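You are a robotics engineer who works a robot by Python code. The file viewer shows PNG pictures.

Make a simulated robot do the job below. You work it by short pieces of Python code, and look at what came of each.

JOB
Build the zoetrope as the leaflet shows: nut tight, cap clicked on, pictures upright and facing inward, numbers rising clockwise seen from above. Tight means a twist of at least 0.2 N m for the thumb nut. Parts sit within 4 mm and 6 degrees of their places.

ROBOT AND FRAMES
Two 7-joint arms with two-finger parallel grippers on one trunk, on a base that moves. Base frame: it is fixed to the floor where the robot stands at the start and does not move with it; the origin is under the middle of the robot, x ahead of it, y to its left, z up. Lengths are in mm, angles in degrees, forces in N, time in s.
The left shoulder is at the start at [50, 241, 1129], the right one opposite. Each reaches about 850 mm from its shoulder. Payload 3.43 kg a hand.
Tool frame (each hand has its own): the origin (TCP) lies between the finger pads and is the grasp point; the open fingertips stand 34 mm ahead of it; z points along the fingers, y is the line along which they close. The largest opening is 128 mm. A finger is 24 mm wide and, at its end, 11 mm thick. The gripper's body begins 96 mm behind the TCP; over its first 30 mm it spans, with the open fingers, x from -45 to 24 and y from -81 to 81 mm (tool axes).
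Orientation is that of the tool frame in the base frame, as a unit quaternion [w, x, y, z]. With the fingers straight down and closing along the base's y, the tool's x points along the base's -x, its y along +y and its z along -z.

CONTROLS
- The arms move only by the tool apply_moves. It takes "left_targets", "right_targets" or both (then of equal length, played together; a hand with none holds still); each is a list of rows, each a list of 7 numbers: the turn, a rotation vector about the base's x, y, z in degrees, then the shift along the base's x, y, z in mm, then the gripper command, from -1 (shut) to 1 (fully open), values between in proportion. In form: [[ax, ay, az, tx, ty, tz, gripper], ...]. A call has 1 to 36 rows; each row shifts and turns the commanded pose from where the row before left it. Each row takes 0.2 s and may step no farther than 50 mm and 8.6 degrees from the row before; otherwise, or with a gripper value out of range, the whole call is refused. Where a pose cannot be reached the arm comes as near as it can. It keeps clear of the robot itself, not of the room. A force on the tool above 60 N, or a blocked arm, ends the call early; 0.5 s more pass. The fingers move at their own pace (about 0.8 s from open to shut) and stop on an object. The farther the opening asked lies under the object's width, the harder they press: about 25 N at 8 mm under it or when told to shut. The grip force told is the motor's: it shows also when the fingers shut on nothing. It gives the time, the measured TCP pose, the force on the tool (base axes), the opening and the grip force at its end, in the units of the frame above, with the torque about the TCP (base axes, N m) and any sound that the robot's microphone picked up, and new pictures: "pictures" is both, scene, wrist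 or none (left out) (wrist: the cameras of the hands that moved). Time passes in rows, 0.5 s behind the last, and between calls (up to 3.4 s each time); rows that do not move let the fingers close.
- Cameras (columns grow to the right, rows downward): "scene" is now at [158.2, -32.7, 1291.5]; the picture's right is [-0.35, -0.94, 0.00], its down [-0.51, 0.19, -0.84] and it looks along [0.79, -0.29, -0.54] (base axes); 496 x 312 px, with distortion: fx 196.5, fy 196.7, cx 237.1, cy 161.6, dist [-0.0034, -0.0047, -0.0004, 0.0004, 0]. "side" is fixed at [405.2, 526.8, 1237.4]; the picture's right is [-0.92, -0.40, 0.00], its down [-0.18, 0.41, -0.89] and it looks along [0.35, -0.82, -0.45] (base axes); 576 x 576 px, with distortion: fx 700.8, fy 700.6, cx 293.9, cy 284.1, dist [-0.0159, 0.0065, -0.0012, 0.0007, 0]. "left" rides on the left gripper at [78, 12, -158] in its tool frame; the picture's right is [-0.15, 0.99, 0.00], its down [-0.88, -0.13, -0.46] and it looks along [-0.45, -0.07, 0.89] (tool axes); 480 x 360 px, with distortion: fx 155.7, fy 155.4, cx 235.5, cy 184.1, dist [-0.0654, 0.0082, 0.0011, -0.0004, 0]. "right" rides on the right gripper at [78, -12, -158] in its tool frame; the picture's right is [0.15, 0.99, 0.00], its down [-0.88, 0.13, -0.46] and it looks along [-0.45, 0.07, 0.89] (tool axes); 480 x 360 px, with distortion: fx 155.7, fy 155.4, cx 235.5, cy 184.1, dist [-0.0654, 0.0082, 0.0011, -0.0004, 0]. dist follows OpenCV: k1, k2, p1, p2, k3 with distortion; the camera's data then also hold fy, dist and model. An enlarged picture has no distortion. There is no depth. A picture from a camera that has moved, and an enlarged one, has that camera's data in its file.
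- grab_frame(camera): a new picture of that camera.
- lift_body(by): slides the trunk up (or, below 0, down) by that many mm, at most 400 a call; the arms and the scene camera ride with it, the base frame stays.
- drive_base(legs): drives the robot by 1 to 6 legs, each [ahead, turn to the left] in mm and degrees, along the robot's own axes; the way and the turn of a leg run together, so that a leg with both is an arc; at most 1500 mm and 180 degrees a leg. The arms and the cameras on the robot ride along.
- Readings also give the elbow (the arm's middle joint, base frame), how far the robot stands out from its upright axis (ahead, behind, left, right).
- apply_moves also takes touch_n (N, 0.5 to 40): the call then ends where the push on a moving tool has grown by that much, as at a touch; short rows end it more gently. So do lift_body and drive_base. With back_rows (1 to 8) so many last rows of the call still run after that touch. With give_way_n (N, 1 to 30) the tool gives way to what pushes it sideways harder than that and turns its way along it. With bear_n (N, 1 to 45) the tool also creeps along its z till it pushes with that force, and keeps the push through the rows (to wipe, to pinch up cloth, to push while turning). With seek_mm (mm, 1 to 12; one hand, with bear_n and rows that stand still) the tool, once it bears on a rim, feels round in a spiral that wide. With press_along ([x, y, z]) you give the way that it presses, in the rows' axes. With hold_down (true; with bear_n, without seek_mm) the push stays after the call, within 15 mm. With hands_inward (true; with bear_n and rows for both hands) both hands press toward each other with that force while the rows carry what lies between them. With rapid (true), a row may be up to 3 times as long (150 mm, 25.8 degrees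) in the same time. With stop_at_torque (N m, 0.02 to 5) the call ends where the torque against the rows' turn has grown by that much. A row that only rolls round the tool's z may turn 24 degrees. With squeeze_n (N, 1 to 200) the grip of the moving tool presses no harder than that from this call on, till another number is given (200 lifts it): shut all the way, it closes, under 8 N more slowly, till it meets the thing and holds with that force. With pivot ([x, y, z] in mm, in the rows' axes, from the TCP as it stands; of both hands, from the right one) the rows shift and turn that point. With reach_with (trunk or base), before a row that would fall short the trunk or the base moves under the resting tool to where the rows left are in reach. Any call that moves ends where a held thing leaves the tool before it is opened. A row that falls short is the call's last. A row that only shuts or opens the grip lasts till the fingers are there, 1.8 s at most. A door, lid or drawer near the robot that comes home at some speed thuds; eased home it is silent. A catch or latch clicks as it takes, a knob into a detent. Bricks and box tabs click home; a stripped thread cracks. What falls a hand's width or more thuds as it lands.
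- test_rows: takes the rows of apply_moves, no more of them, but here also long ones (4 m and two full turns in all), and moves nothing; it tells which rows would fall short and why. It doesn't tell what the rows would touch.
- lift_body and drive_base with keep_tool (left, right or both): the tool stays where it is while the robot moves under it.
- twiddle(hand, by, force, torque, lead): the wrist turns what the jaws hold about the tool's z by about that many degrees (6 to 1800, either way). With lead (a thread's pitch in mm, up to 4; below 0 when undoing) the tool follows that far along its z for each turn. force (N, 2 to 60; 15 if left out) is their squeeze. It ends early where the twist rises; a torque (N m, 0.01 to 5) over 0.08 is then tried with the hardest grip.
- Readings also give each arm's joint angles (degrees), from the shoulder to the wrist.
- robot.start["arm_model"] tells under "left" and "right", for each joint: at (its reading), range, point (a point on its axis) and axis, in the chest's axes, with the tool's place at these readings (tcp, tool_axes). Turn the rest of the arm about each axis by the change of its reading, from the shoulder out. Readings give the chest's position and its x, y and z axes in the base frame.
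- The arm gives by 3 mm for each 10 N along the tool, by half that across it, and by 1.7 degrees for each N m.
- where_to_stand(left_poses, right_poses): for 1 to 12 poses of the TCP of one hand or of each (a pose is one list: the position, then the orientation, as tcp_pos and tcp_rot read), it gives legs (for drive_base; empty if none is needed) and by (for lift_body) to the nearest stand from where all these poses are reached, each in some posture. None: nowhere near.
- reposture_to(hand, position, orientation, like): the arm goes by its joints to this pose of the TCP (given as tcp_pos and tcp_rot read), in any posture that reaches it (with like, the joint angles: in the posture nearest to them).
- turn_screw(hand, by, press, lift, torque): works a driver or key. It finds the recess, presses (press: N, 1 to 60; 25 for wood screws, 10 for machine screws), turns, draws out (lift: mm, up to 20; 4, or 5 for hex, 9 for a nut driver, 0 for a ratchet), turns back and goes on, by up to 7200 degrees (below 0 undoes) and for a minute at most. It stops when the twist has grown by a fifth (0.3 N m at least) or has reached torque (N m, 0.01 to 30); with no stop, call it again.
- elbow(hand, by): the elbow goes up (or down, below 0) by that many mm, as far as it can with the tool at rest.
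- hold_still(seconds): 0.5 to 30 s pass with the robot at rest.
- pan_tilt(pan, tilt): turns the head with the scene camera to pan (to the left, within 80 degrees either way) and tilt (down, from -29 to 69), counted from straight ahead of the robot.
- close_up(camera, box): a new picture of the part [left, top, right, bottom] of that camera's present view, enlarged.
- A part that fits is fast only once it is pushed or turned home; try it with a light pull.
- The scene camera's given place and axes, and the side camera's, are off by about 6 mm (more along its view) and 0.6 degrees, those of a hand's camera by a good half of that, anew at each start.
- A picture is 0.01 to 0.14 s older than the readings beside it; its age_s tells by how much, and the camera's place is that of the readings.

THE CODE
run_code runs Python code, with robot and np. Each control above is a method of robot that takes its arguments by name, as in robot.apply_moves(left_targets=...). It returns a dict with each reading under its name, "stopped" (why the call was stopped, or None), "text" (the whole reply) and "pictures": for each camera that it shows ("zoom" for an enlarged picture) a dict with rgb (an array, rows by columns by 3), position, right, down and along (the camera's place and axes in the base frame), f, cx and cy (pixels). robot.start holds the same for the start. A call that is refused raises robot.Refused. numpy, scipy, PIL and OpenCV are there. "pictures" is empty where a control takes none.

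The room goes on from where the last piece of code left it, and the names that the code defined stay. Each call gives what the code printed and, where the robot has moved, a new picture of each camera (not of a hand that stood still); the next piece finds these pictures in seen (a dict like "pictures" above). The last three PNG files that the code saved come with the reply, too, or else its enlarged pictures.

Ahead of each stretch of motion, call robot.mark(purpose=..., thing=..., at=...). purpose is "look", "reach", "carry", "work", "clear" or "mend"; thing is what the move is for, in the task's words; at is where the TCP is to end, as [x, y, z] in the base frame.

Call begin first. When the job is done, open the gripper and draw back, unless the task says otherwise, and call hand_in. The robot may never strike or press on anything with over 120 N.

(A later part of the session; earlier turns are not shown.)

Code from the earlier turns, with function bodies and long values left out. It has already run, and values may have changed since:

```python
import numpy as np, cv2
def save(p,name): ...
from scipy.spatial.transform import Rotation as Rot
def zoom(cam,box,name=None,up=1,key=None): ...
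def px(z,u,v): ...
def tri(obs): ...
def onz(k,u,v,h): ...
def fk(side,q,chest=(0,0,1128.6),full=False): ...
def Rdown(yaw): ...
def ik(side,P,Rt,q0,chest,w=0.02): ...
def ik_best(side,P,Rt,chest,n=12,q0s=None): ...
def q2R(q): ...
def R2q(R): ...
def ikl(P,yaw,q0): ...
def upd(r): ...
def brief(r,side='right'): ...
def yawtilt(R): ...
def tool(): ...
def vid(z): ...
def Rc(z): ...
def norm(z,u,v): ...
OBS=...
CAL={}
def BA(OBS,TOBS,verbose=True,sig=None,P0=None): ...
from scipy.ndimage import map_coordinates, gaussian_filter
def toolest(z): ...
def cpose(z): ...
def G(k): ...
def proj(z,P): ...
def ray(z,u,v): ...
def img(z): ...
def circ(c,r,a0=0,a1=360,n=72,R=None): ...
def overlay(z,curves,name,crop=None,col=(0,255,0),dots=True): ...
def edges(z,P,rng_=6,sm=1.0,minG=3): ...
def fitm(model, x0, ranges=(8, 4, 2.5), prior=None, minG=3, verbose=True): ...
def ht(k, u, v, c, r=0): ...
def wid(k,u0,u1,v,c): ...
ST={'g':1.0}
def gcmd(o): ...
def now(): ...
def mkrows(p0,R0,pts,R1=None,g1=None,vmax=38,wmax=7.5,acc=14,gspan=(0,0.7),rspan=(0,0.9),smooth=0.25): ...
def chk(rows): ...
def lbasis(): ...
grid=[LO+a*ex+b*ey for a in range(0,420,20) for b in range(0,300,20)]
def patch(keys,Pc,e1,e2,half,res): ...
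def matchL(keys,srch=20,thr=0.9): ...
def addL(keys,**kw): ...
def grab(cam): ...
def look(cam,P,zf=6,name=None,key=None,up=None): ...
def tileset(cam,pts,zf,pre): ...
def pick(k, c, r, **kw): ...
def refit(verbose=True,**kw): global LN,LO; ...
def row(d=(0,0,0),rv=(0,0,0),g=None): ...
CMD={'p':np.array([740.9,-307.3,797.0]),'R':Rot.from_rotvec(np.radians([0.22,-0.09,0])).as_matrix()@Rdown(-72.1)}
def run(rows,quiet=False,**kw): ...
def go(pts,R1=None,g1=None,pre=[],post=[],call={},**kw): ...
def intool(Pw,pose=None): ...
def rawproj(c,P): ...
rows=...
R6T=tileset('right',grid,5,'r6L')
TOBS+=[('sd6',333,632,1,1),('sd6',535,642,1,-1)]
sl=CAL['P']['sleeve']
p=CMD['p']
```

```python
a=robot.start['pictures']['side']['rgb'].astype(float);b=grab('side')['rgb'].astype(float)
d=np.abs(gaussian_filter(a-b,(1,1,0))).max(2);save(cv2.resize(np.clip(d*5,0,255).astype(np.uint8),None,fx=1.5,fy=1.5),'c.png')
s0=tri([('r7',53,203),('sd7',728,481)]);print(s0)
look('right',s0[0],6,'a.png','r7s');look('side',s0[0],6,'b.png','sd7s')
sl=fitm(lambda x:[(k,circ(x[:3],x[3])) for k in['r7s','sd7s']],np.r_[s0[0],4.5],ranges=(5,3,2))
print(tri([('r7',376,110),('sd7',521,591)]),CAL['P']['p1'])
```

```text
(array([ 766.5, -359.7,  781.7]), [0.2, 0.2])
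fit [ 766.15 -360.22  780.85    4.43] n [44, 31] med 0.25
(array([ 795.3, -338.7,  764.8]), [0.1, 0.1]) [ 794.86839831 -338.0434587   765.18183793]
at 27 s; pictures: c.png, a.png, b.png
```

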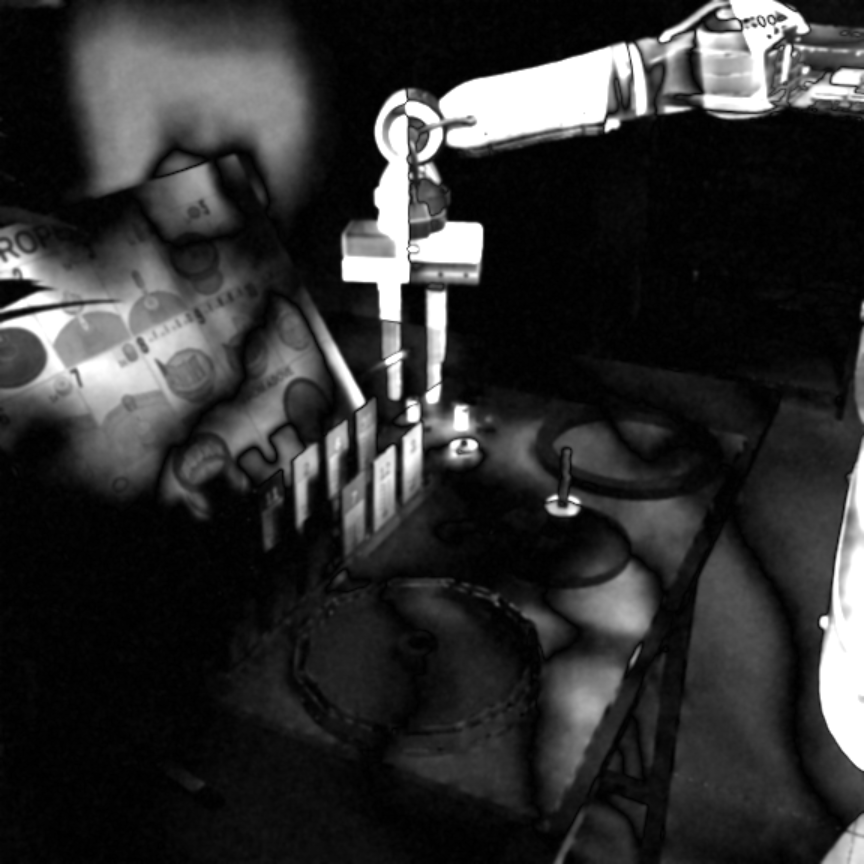

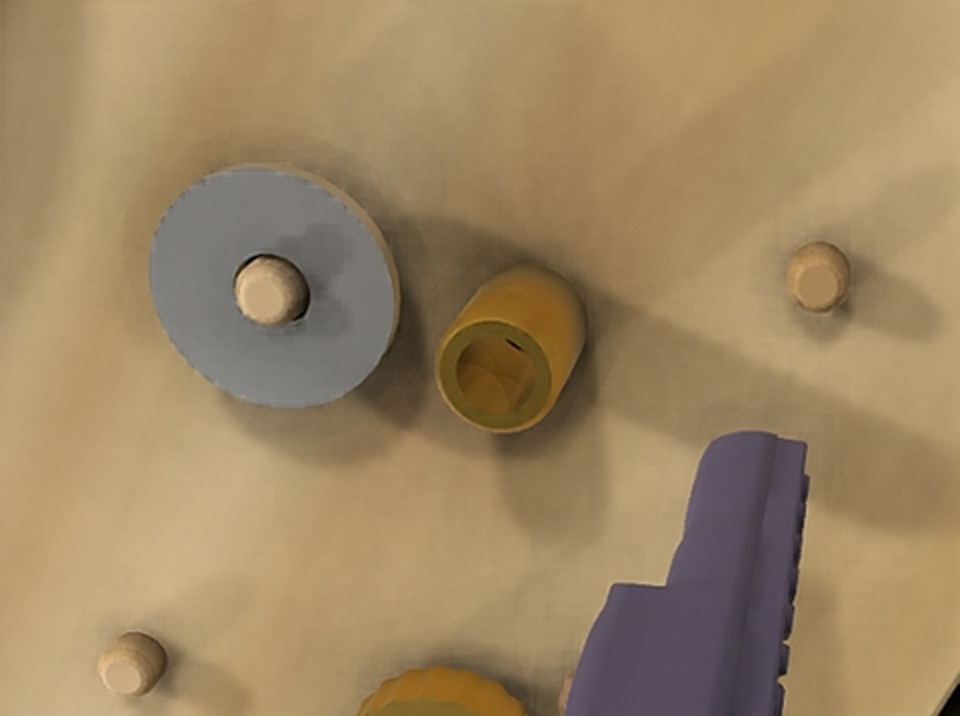

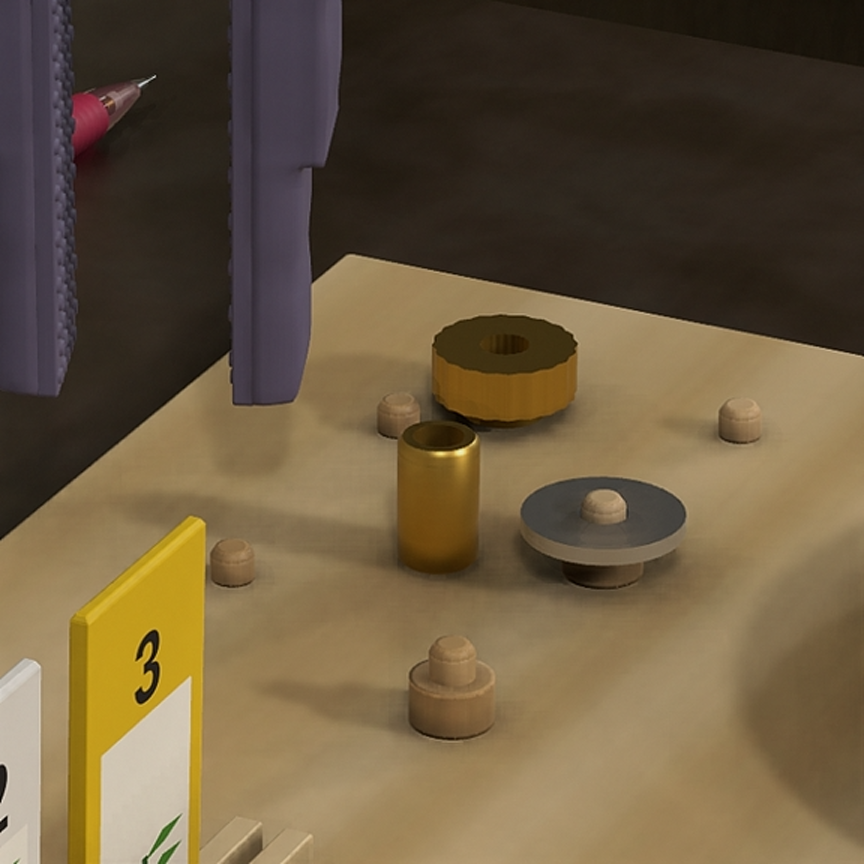

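```python
sl=np.array([766.2,-359.7,781.6])
robot.mark(purpose='reach',thing='brass sleeve',at=[766.2,-359.7,801])
r=go([[800,-357,830],[sl[0]+8,sl[1],830],[sl[0],sl[1],821]],Rdown(5),acc=9,rspan=(0,0.9))
look('right',sl,6,'a.png','r8');look('side',sl,6,'b.png','sd8')
x=fitm(lambda x:[('r8',circ([x[0],x[1],sl[2]],x[2]))],np.r_[sl[:2],4.45],ranges=(8,3,2))
x2=fitm(lambda x:[('r8',circ([x[0],x[1],CAL['P']['w2'][2]],14))],CAL['P']['w2'][:2],ranges=(8,3,2));print(CAL['P']['w2'])
overlay('r8',[circ([x[0],x[1],sl[2]],x[2],n=24),circ([x[0],x[1],sl[2]-23],7,n=24)],'c.png',(sl,200))
```

```text
t 30.0 stop None pos [765.7, -359.8, 821.2] yaw/tilt (5.27, [0.1, 0.23]) F [-0.2, 0.5, 0.3] T [0.02, -0.02, -0.01] open 28.2 grip 0.1 q [88.0, 55.4, -100.7, 84.8, -90.1, 77.3, -155.9]
   > right joints allow a turn about the tool's z of: [320.0, -10.0]
   est [ 765.7  -359.49  821.08] (5.26, [0.18, 0.23]) minus cmd [-0.5   0.21  0.08] [ 0.23 -0.18  0.26]
fit [ 766.26 -359.46    5.01] n [24] med 0.49
fit [ 739.64 -365.63] n [56] med 0.22
[ 739.12269529 -366.06910302  770.02767611]
at 30 s; pictures: scene, right, side, a.png, b.png, c.png
```

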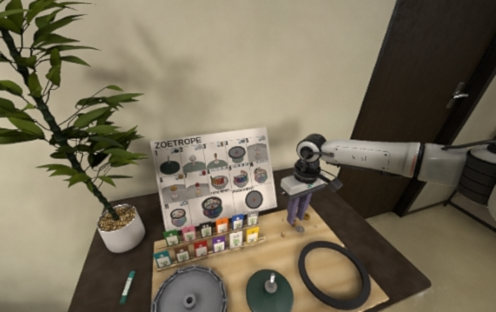

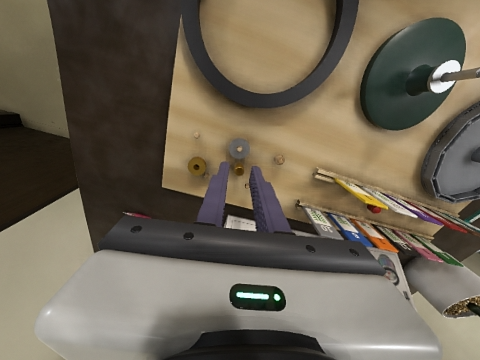

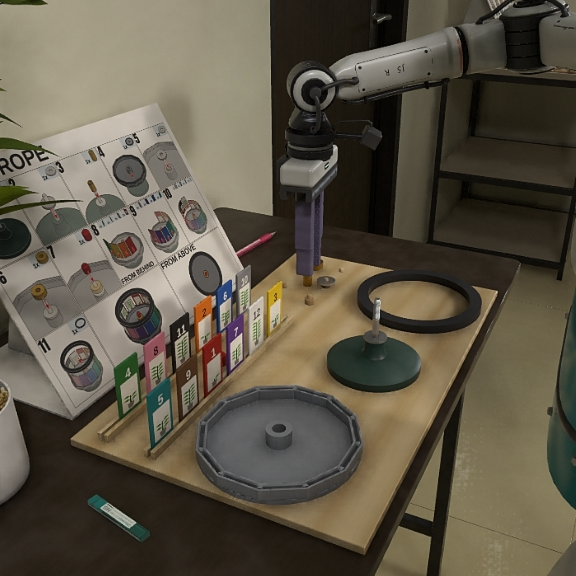

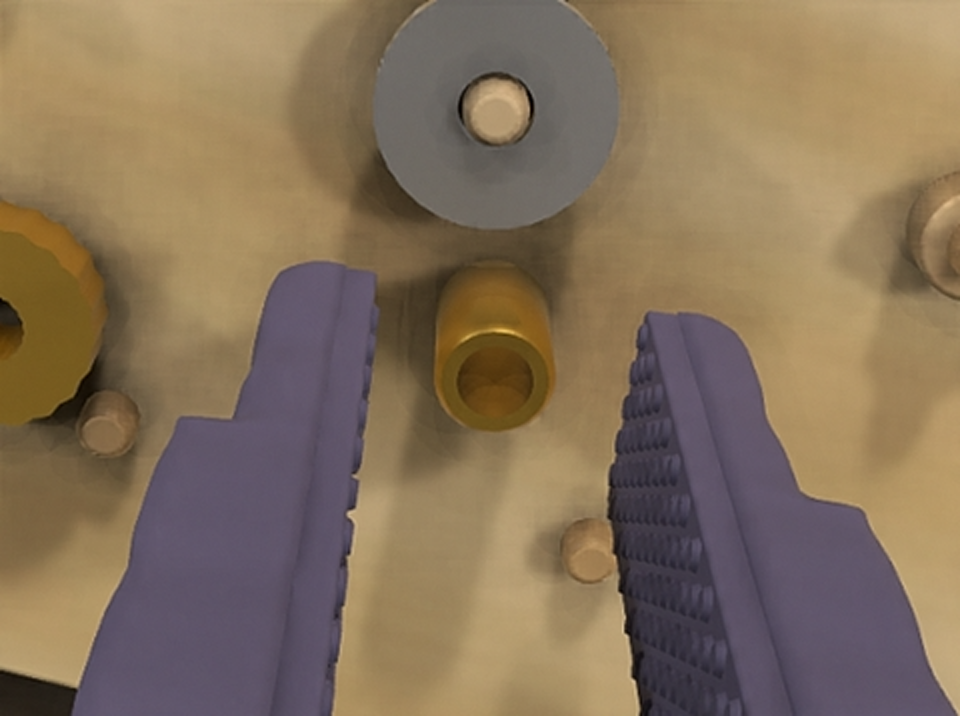

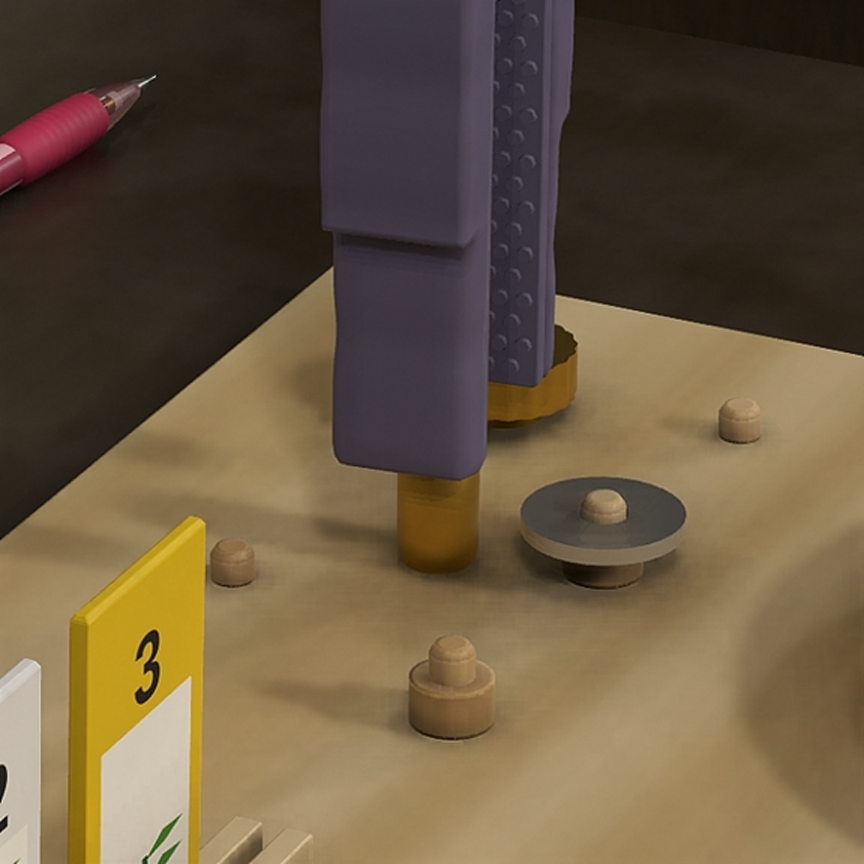

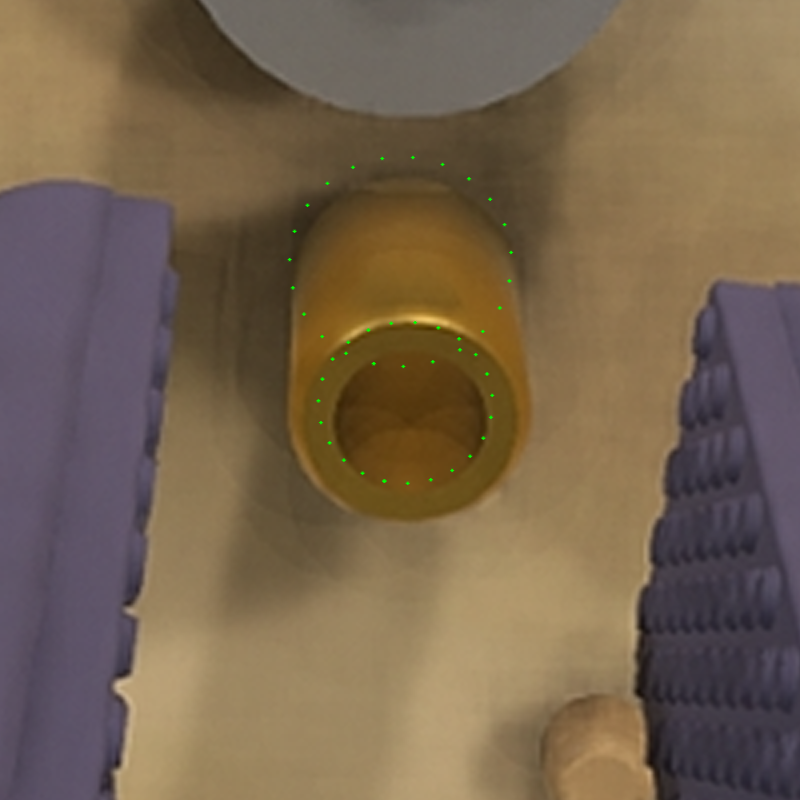

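```python
s=onz('r8',495,381,781.6);d=s-ST['p'];print(s,d)
rows=[row([d[0]*0.7,d[1]*0.7,-4]),row([d[0]*0.3,d[1]*0.3,-8]),row([0,0,-5.5]),row([0,0,-2]),row(g=-1)]
r=run(rows)
look('right',sl,6,'a.png','r9');look('side',sl,6,'b.png','sd9')
```

```text
[ 767.2362222  -358.88501875  781.6       ] [  1.53338776   0.60804501 -39.47939216]
t 31.8 stop None pos [767.9, -359.1, 801.2] yaw/tilt (5.27, [0.1, 0.23]) F [-0.6, 0.2, -0.2] T [-0.02, -0.01, -0.02] open 12.8 grip 25.0 q [85.7, 54.3, -101.1, 83.3, -90.8, 75.1, -156.1]
   > right joints allow a turn about the tool's z of: [320.0, -10.0]
   est [ 767.46 -358.66  801.13] (5.31, [0.09, 0.2]) minus cmd [-0.27  0.43 -0.37] [ 0.2  -0.09  0.31]
at 32 s; pictures: scene, right, side, a.png, b.png
```

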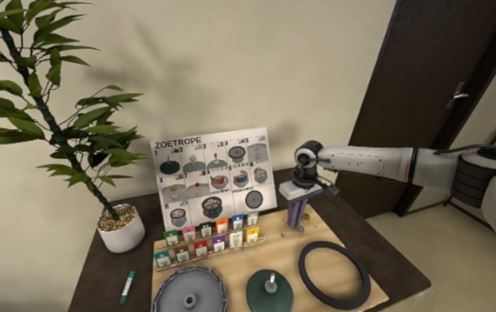

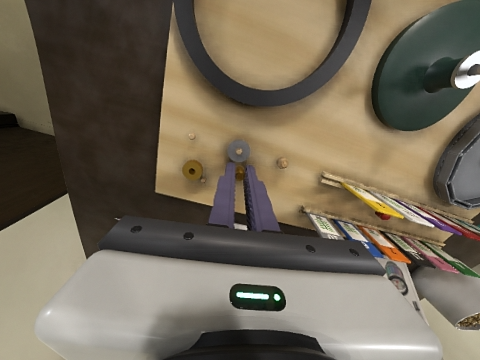

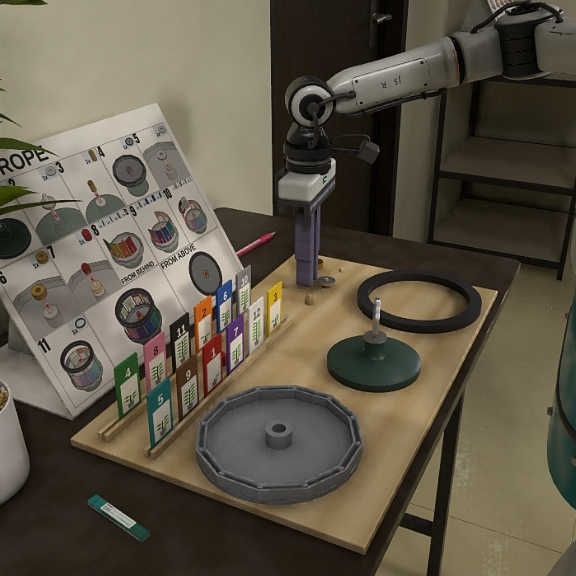

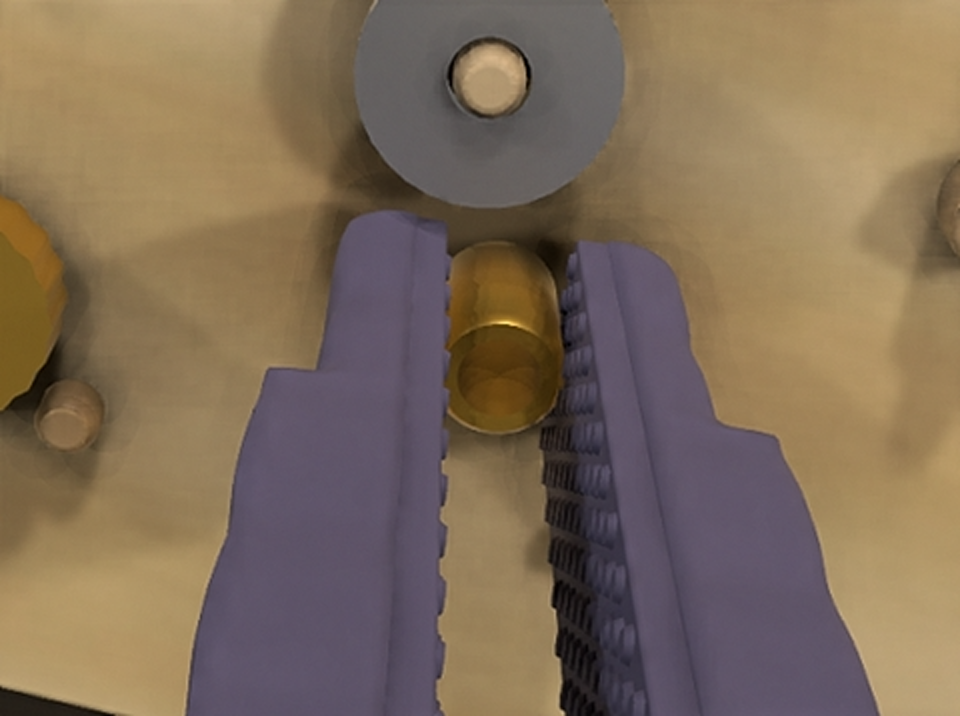

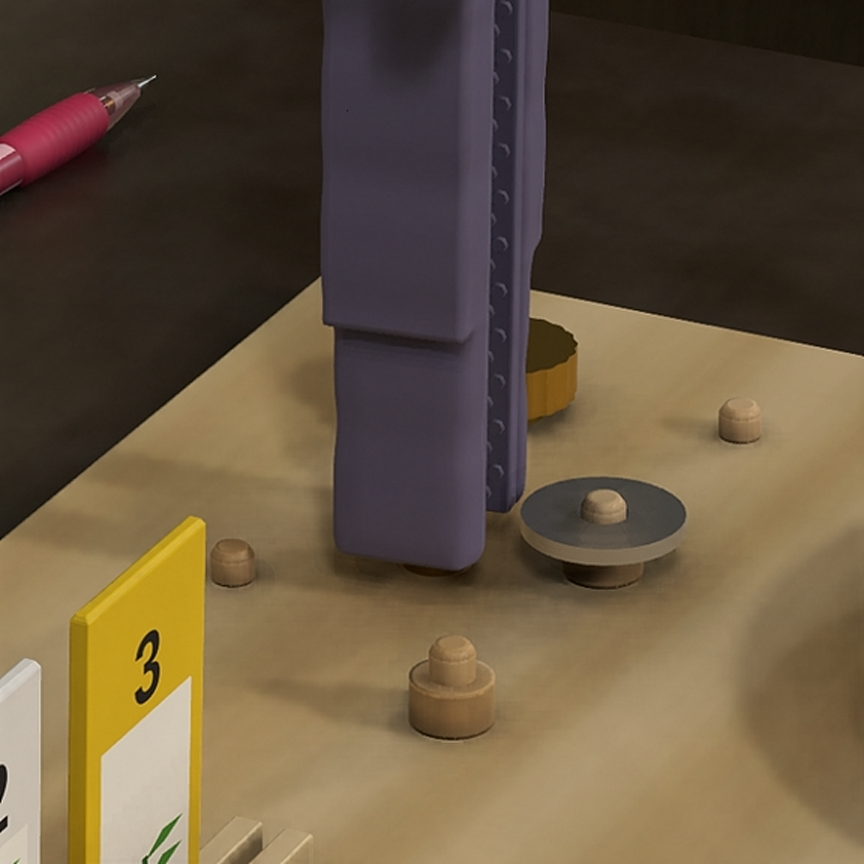

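```python
OBS['p1']+=[('r7s',820,285),('r8',590,558)];OBS['p2']+=[('r8',104,432),('r9',64,428)];OBS['p3']+=[('r7s',125,677)]
OBS['w2']+=[pick(k,CAL['P']['w2'],14,ranges=(10,4,2)) for k in['r7s','r8','r9']]
OBS['lfc']+=[('r7',805,434)];del OBS['sleeve'];del OBS['cap']
TOBS+=[('r7',364,272,1,-1),('r7',636,312,1,1),('sd7',346,442,1,1),('sd7',521,450,1,-1),('r8',376,272,1,-1),('r8',647,312,1,1),('r9',446,223,1,-1),('r9',579,241,1,1)]
OBS['spin']+=[('r6',482,539)]
refit(sig=dict(tp=0.7,cp=0.5))
ST['p'],ST['R']=CAL['T'][31.8];held=intool(onz('r9',503,381,781.7));print(held)
sp=CAL['P']['spin'];tgt=sp+[0,0,23+5]-Rdown(-72)@held
robot.mark(purpose='carry',thing='brass sleeve, onto the spindle',at=[float(tgt[0]),float(tgt[1]),844])
p=CMD['p']
r=go([p+[0,0,70],[tgt[0]+50,tgt[1]-55,922],[tgt[0],tgt[1],918],tgt],Rdown(-72),acc=8,rspan=(0.1,0.9))
look('right',sp,6,'a.png','r10');look('side',sp+[0,0,0],6,'b.png','sd10')
```

```text
fit [ 738.64 -366.5    14.06] n [71] med 0.26
fit [ 739.58 -365.66   14.05] n [53] med 0.21
fit [ 739.52 -366.4    14.01] n [49] med 0.24
rms 0.72 n 292 tool res [-0.6 -1.  -1.3  1.  -0.2  0.1 -0.4 -1.1 -0.3 -0.7  0.3 -0.1  0.6  0.1 -1.2 -0.3 -0.5 -0.3 -0.7  0.2  0.2  0.6  0.1  0.2 -1.9  0.5  0.1  0.1 -1.5 -0.1 -0.4
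 -0.  -0.   0.5 -1.  -0.3 -0.7 -0.2 -0.3 -0.2 -0.1  0.5 -0.6 -0.3  0.1 -0.4 -0.7 -0.1]
mount d [-0.2  -0.47 -0.15  0.88 -3.5   2.37] Mt [  79.42  -14.93 -156.54] finger [-0.03 -0.13 -0.05] Gt [  78.49  -11.46 -158.91]
stop 0.0 vs tcp [-0.01 -0.08 -0.03 -0.36 -0.12  0.19] vs cam [-0.07  0.07 -0.02] [ 0.12 -0.17 -0.26]
stop 10.1 vs tcp [-0.07 -0.04 -0.01 -0.21  0.17 -0.29] vs cam [-0.    0.02 -0.03] [ 0.28 -0.08  0.85]
stop 12.1 vs tcp [ 0.04  0.06 -0.07  0.54  0.07 -0.47] vs cam [ 0.03 -0.07 -0.  ] [-0.56  0.19  0.36]
stop 14.0 vs tcp [-0.03  0.07  0.14  0.73 -0.54  0.14] vs cam [-0.06 -0.02 -0.01] [ 0.13 -0.33  0.07]
stop 18.5 vs tcp [ 0.08 -0.07 -0.06 -0.37 -0.43  0.48] vs cam [-0.04  0.03  0.06] [ 0.03 -0.01 -0.38]
stop 22.4 vs tcp [ 0.12 -0.09 -0.03  0.22  0.12  0.54] vs cam [ 0.02  0.   -0.01] [ 0.04  0.59 -0.08]
stop 26.5 vs tcp [ 0.07 -0.07  0.02 -1.09  0.22 -0.47] vs cam [-0.   -0.05  0.03] [ 0.54 -0.19 -0.8 ]
stop 30.0 vs tcp [-0.03 -0.09 -0.   -0.08  0.15  0.05] vs cam [-0.03  0.02  0.03] [-0.22 -0.43  0.23]
stop 31.8 vs tcp [-0.01  0.01  0.01 -0.38  0.97 -0.09] vs cam [ 0.03 -0.01 -0.04] [0.16 0.1  0.01]
side [ 0.55 -0.2  -0.2  -2.86  2.44 -2.71]
('scene', 0.0) [ 0.49 -0.31 -0.69  0.98  4.07 -5.34]
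w1 [ 742.3 -306.3  770.4] [0.4 1.  0.3 1.5 1.9]
w2 [ 739.3 -366.   770.9] [0.7 1.9 0.5 0.7 0.7 0.1]
nut [ 778.4 -418.3  773.1] [0.3 0.3 1. ]
p1 [ 795.6 -338.7  765.2] [1.3 2.3 0.1 2.  1.5]
p2 [ 792.5 -403.5  765.6] [0.6 2.8 1.  0.6 0.3]
p3 [ 736.6 -425.7  765.7] [0.9 3.1 0.5 2.4 0.5]
spin [ 605.8 -184.6  853.1] [0.7 0.7 0.3 0.5 0.4 0.5]
hub [649.7   0.4 780.5] [0.4 0.6 0.4 0.1]
lfc [ 866.  -354.9  754.5] [0.3 1.7 0.3 0.1]
lfdot [ 891.7 -270.4  793.6] [1.2 0.4 0.3 0.7]
shub [ 605.9 -184.7  799.1] [0.3 0.4 0.4]
plane [-0.8656  0.0406  0.4991] 71 83 0.12
[ 0.15067276  0.57565375 19.40835624]
t 35.8 stop None pos [605.4, -184.4, 901.6] yaw/tilt (-71.77, [0.07, 0.09]) F [0.5, -0.2, -0.5] T [0.04, 0.0, 0.02] open 12.8 grip 24.8 q [98.2, 51.2, -98.5, 128.5, -87.4, 85.0, -31.6]
   > right joints allow a turn about the tool's z of: [200.0, -140.0]
   est [ 604.57 -184.81  900.58] (-71.79, [0.19, 0.2]) minus cmd [-0.75  0.11  0.07] [ 0.2  -0.19  0.21]
at 36 s; pictures: scene, right, side, a.png, b.png
```

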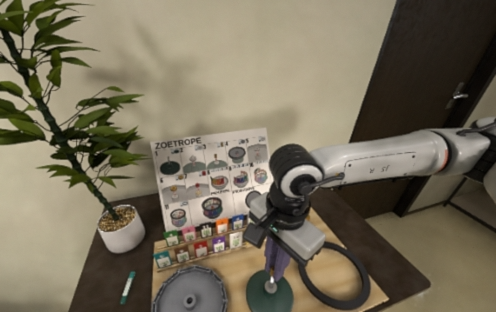

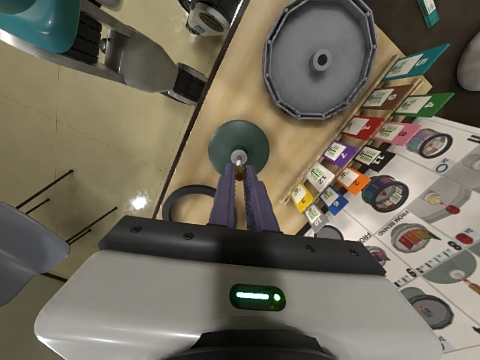

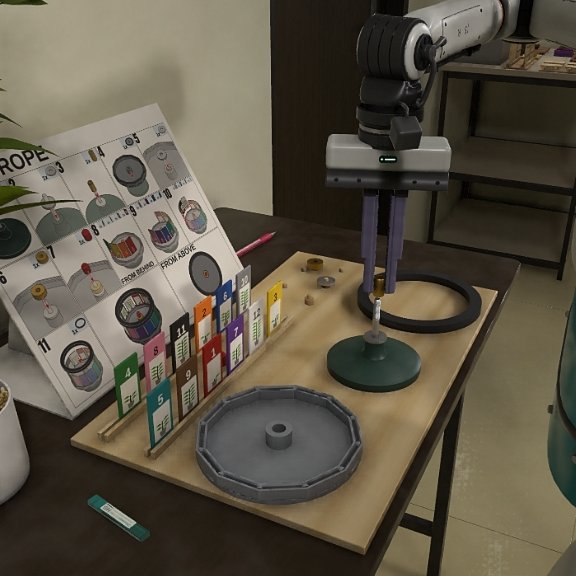

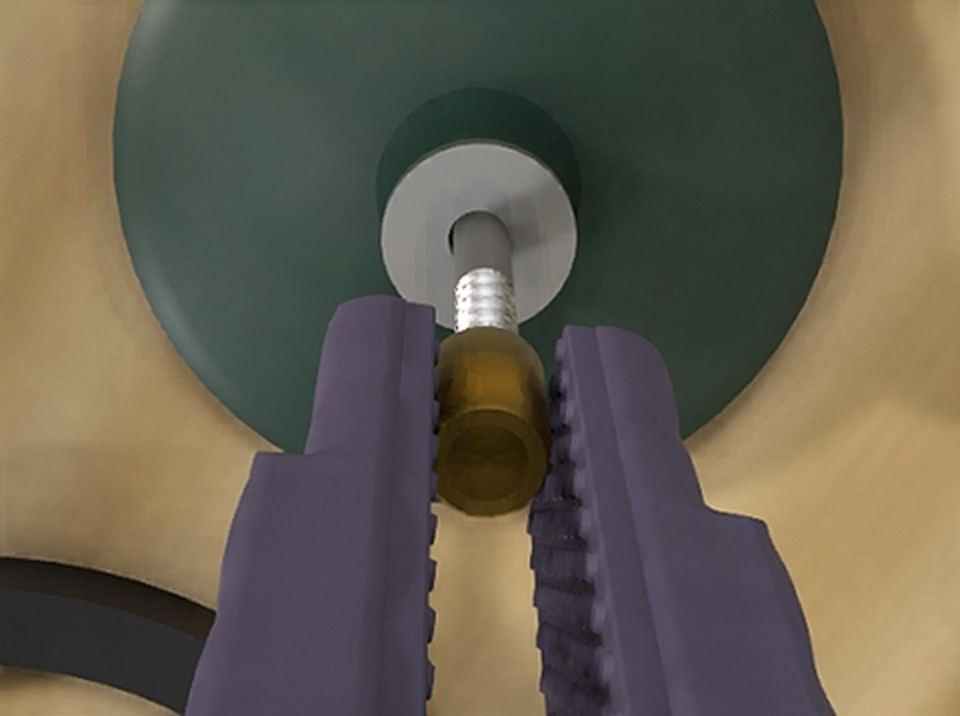

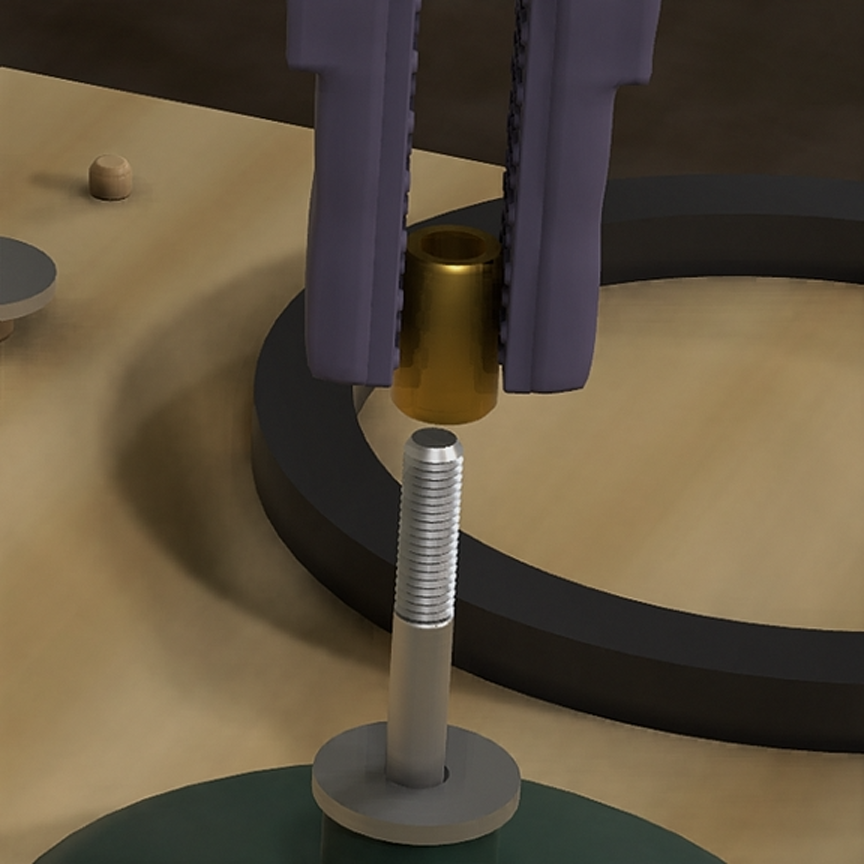

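```python
sp=CAL['P']['spin']
base=fitm(lambda x:[(k,circ([x[0],x[1],x[2]],x[3],*a)) for k,a in[('r5',(0,360)),('r6',(0,360)),('r2_b',(0,360)),('r1_a',(-60,120)),('sd_stand',(0,360))]],[sp[0],sp[1],768,58.5],ranges=(8,4,2))
def relfix(z,curves,ranges=(14,6,2.5),prior=(1,1,0.4)):
    # shift this stop's tool pose so that known curves fit the hand picture
    z=G(z);CAL['T'].pop(z['t'],None);p,R=toolest(z)
    x=fitm(lambda x:[(z,c-x) for c in curves],[0,0,0],ranges=ranges,prior=np.array(prior)/3)
    CAL['T'][z['t']]=(p+x,R);ST['p'],ST['R']=p+x,R;print('pose',(p+x).round(2),'minus cmd',(p+x-CMD['p']).round(2))
relfix('r10',[circ(base[:3],base[3],n=144)])
s0=tri([('r10',492,463),('sd10',453,245)]);print(s0,intool(s0[0]),sp-s0[0])
s=s0[0]
cs=[circ(s,6,n=30),circ(s,4.4,n=24),circ(s-[0,0,22],7,n=30),circ(sp,3,n=24),circ(sp-[0,0,27],4,n=24),circ(base[:3],base[3],n=200)]
overlay('r10',cs,'a.png',(sp,200));overlay('sd10',cs,'b.png',(sp,250))
```

```text
fit [ 605.86 -184.88  769.01   57.93] n [29, 31, 66, 70, 64] med 0.36
fit [ 0.42 -0.12 -0.64] n [70] med 0.23
pose [ 604.99 -184.93  899.93] minus cmd [-0.33 -0.   -0.58]
(array([ 605. , -183.9,  881.6]), [0.3, 0.3]) [ 0.93144632  0.25044195 18.33550152] [  0.81849644  -0.70313598 -28.50008908]
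at 36 s; pictures: a.png, b.png
```

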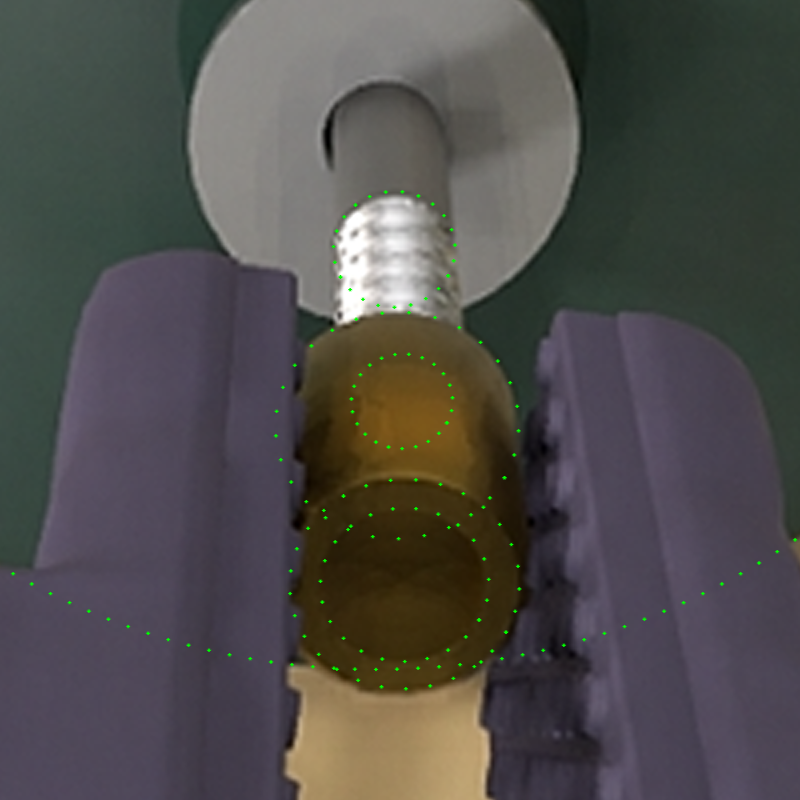

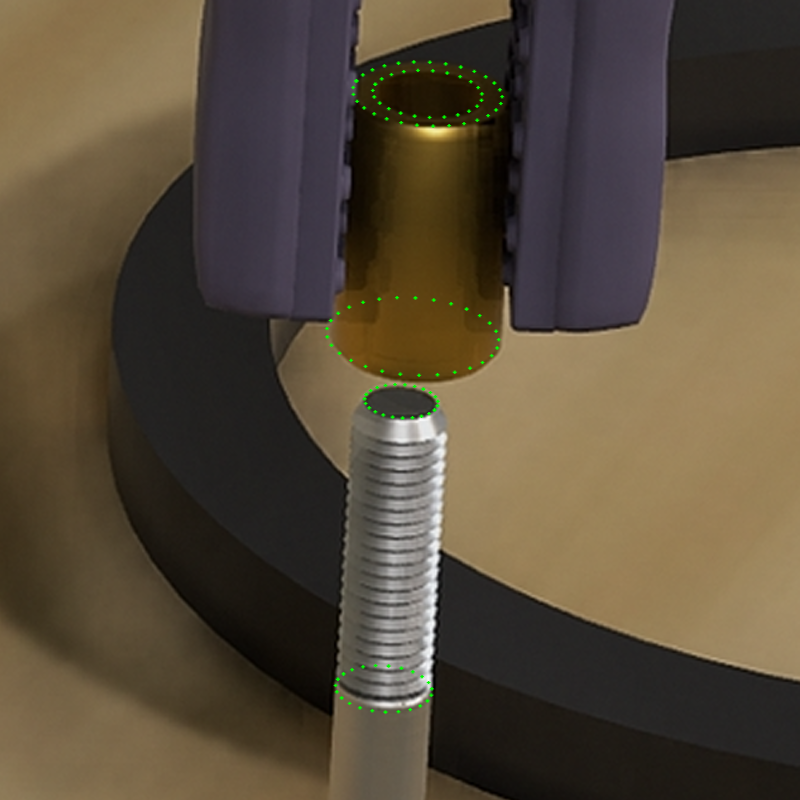

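```python
def run(rows,quiet=False,**kw):
    for i in range(0,len(rows),36):
        ch_=rows[i:i+36];p0=CMD['p'].copy()
        r=upd(robot.apply_moves(right_targets=ch_,**kw));ST['g']=ch_[-1][6];path=[p0];Rs=[CMD['R']]
        for w in ch_:
            path.append(path[-1]+w[3:6]);Rs.append(Rot.from_rotvec(np.radians(w[:3])).as_matrix()@Rs[-1])
        CMD['p'],CMD['R']=path[-1],Rs[-1]
        if not quiet or r['stopped']: brief(r)
        if r['stopped']: break
    p,R=now();ST['p'],ST['R']=p,R
    if r['stopped'] and 'lies on the row' in r['stopped'] and not any(k in kw for k in('bear_n','give_way_n','stop_at_torque')):
        best=None
        for a,b,Rq in zip(path[:-1],path[1:],Rs[1:]):
            t=np.clip((p-a)@(b-a)/((b-a)@(b-a)+1e-9),0,1);q=a+t*(b-a)
            if best is None or np.linalg.norm(q-p)<best[0]: best=(np.linalg.norm(q-p),q,Rq)
        CMD['p'],CMD['R']=best[1],best[2]
    if not quiet: print('   est',p.round(2),yawtilt(R),'minus cmd',(p-CMD['p']).round(2),np.degrees(Rot.from_matrix(R@CMD['R'].T).as_rotvec()).round(2))
    if (r['stopped'] and 'lies on the row' not in r['stopped']) or any(k in kw for k in('bear_n','give_way_n','stop_at_torque')): CMD['p'],CMD['R']=p,R
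    return r
rows=[row([1.2,-0.25,-2.5]),row([0,0,-2.5]),row([0,0,-2.5]),row([0,0,-3])]+[row([0,0,-5])]*8+[row([0,0,-3.5]),row([0,0,-2]),row([0,0,-1.5]),row([0,0,-1])]
r=run(rows,touch_n=3)
look('side',CAL['P']['shub']+[0,0,20],6,'b.png','sd11')
```

```text
t 37.1 stop stopped in row 4 (right hand): the force on the tool changed by as much as was asked; the commanded pose now lies on the row's line, as far along as the tool got pos [606.9, -185.0, 894.8] yaw/tilt (-71.61, [0.07, 0.09]) F [-0.4, -1.4, -1.1] T [-0.04, 0.02, -0.02] open 12.8 grip 25.0 q [97.3, 51.0, -98.9, 128.1, -88.5, 84.5, -31.8]
   > right joints allow a turn about the tool's z of: [200.0, -140.0]
   > stopped in row 4 (right hand): the force on the tool changed by as much as was asked; the commanded pose now lies on the row's line, as far along as the tool got
   est [ 607.14 -184.81  894.64] (-71.74, [0.24, 0.15]) minus cmd [ 0.62  0.36 -0.  ] [ 0.15 -0.24  0.26]
at 37 s; pictures: scene, right, side, b.png
```

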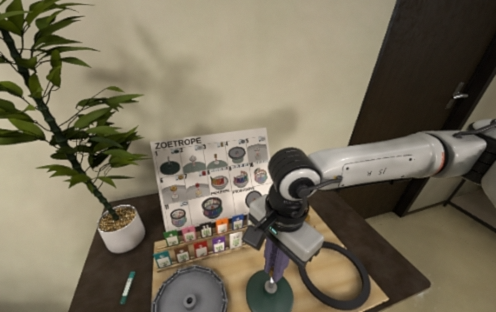

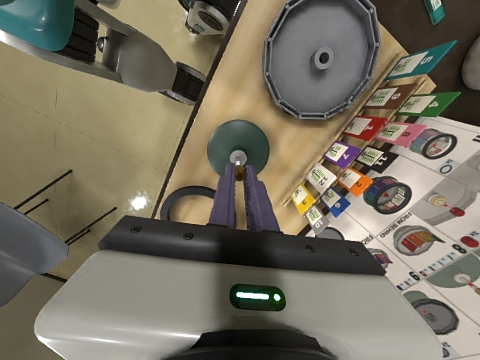

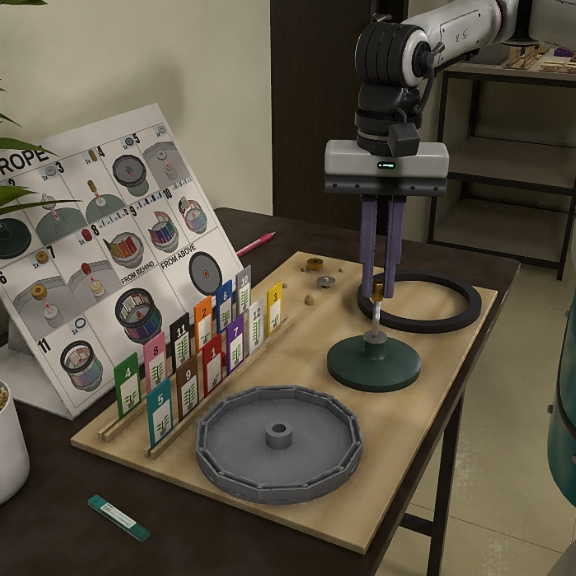

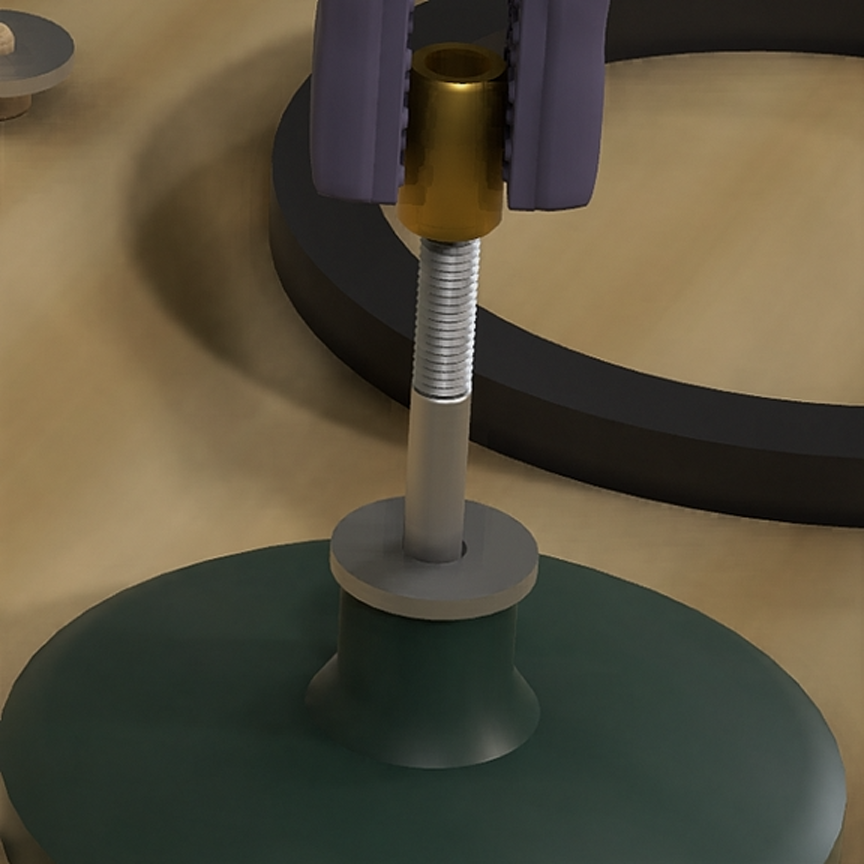

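```python
look('right',sp,6,'c.png','r11');look('side',sp,6,None,'sd11b');look('scene',sp,6,None,'sc11')
relfix('r11',[circ(base[:3],base[3],n=144)])
s=ST['p']+ST['R']@[0.9,0.1,18.4]
x=fitm(lambda x:[('r11',circ(x[:3],4.4)),('r11',circ(x[:3],6.1)),('sd11b',circ(x[:3],4.4)),('sd11b',circ(x[:3],6.1))],s,ranges=(4,2),minG=1.5)
s=x;print(intool(s),sp-s)
cs=[circ(s,6,n=30),circ(s,4.4,n=24),circ(s-[0,0,22],7,n=30),circ(sp,3,n=24),circ(sp-[0,0,27],4,n=24),circ(base[:3],base[3],n=200)]
overlay('r11',cs,'a.png',(sp,200));overlay('sd11b',cs,'b.png',(sp,250));save(img('sc11'),'c.png')
```

```text
fit [-0.83 -0.28 -1.21] n [70] med 0.23
pose [ 606.31 -185.09  893.42] minus cmd [-0.2   0.08 -1.21]
fit [ 606.23 -184.24  874.95] n [60, 57, 72, 66] med 0.27
[ 0.81351691  0.09262538 18.47374855] [ -0.40730825  -0.36310732 -21.8525716 ]
at 37 s; pictures: a.png, b.png, c.png
```

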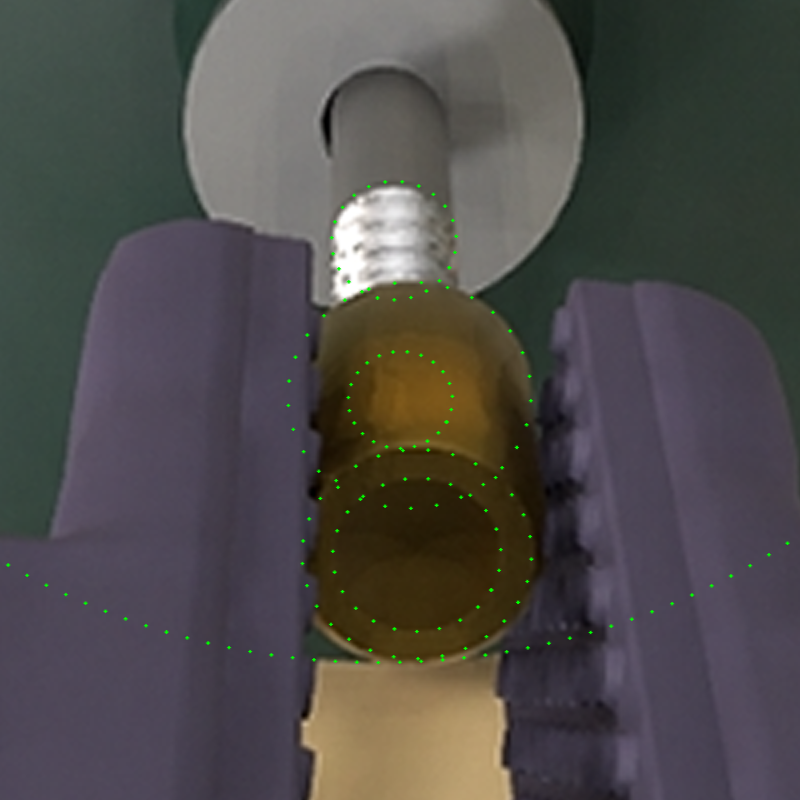

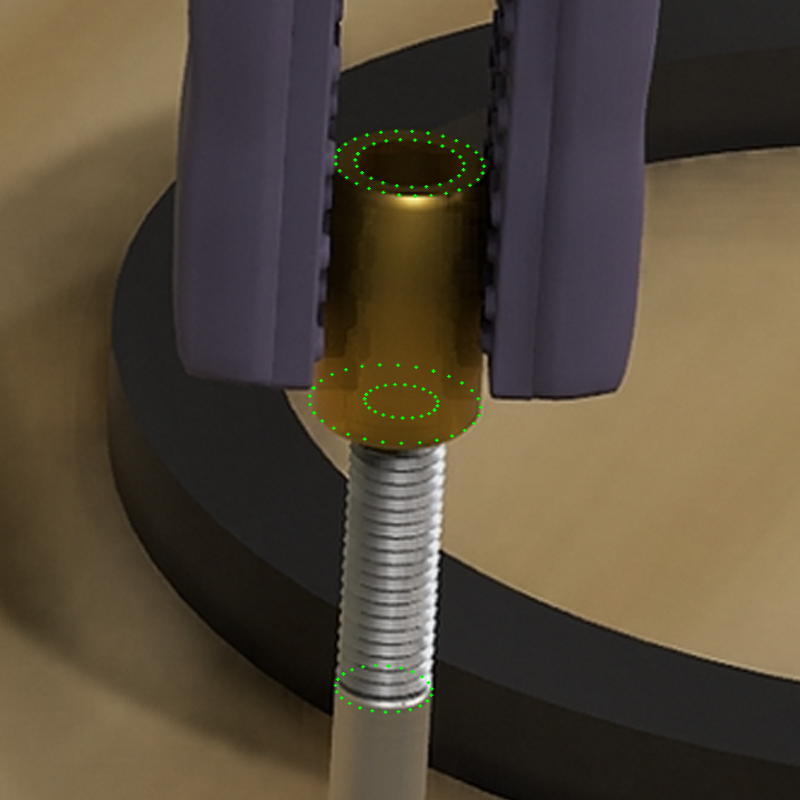

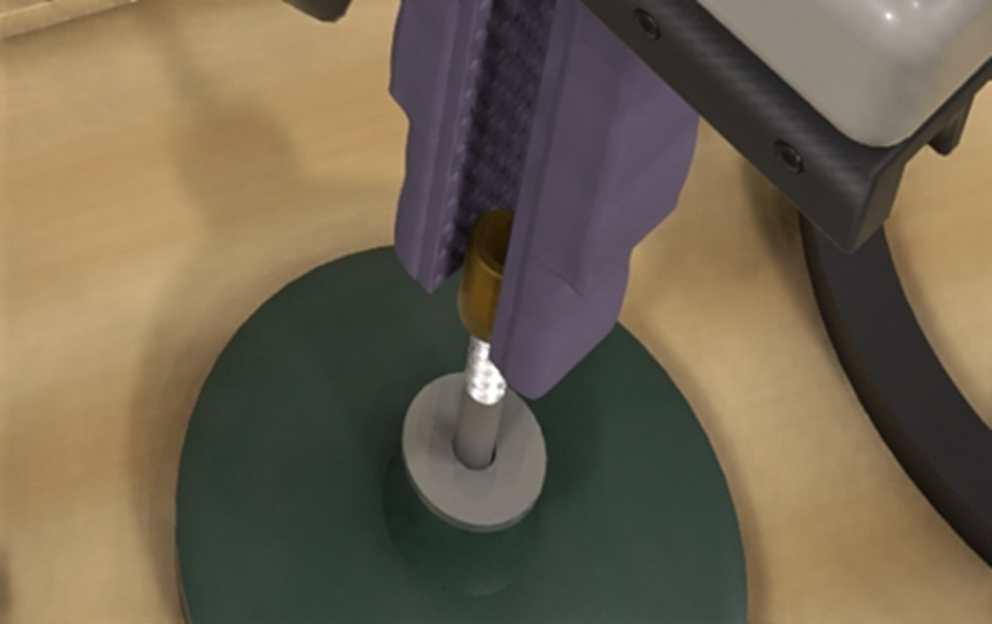

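```python
rows=[row([-0.35,-0.35,-1]),row([0,0,-2]),row([0,0,-3])]+[row([0,0,-5])]*8+[row([0,0,-2.5]),row([0,0,-1.5]),row([0,0,-1]),row([0,0,-0.7])]
r=run(rows,touch_n=5)
look('side',CAL['P']['shub']+[0,0,20],6,'b.png','sd12')
```

```text
t 39.4 stop stopped in row 9 (right hand): the force on the tool changed by as much as was asked; the commanded pose now lies on the row's line, as far along as the tool got pos [606.1, -184.3, 869.2] yaw/tilt (-71.61, [0.23, 0.12]) F [-0.2, -0.4, 1.3] T [-0.03, 0.03, -0.02] open 12.8 grip 25.0 q [94.1, 50.8, -100.7, 128.0, -92.8, 82.3, -31.3]
   > right joints allow a turn about the tool's z of: [200.0, -140.0]
   > stopped in row 9 (right hand): the force on the tool changed by as much as was asked; the commanded pose now lies on the row's line, as far along as the tool got
   est [ 606.42 -184.9   868.35] (-71.77, [0.23, 0.17]) minus cmd [ 0.25  0.62 -0.  ] [ 0.17 -0.23  0.23]
at 39 s; pictures: scene, right, side, b.png
```

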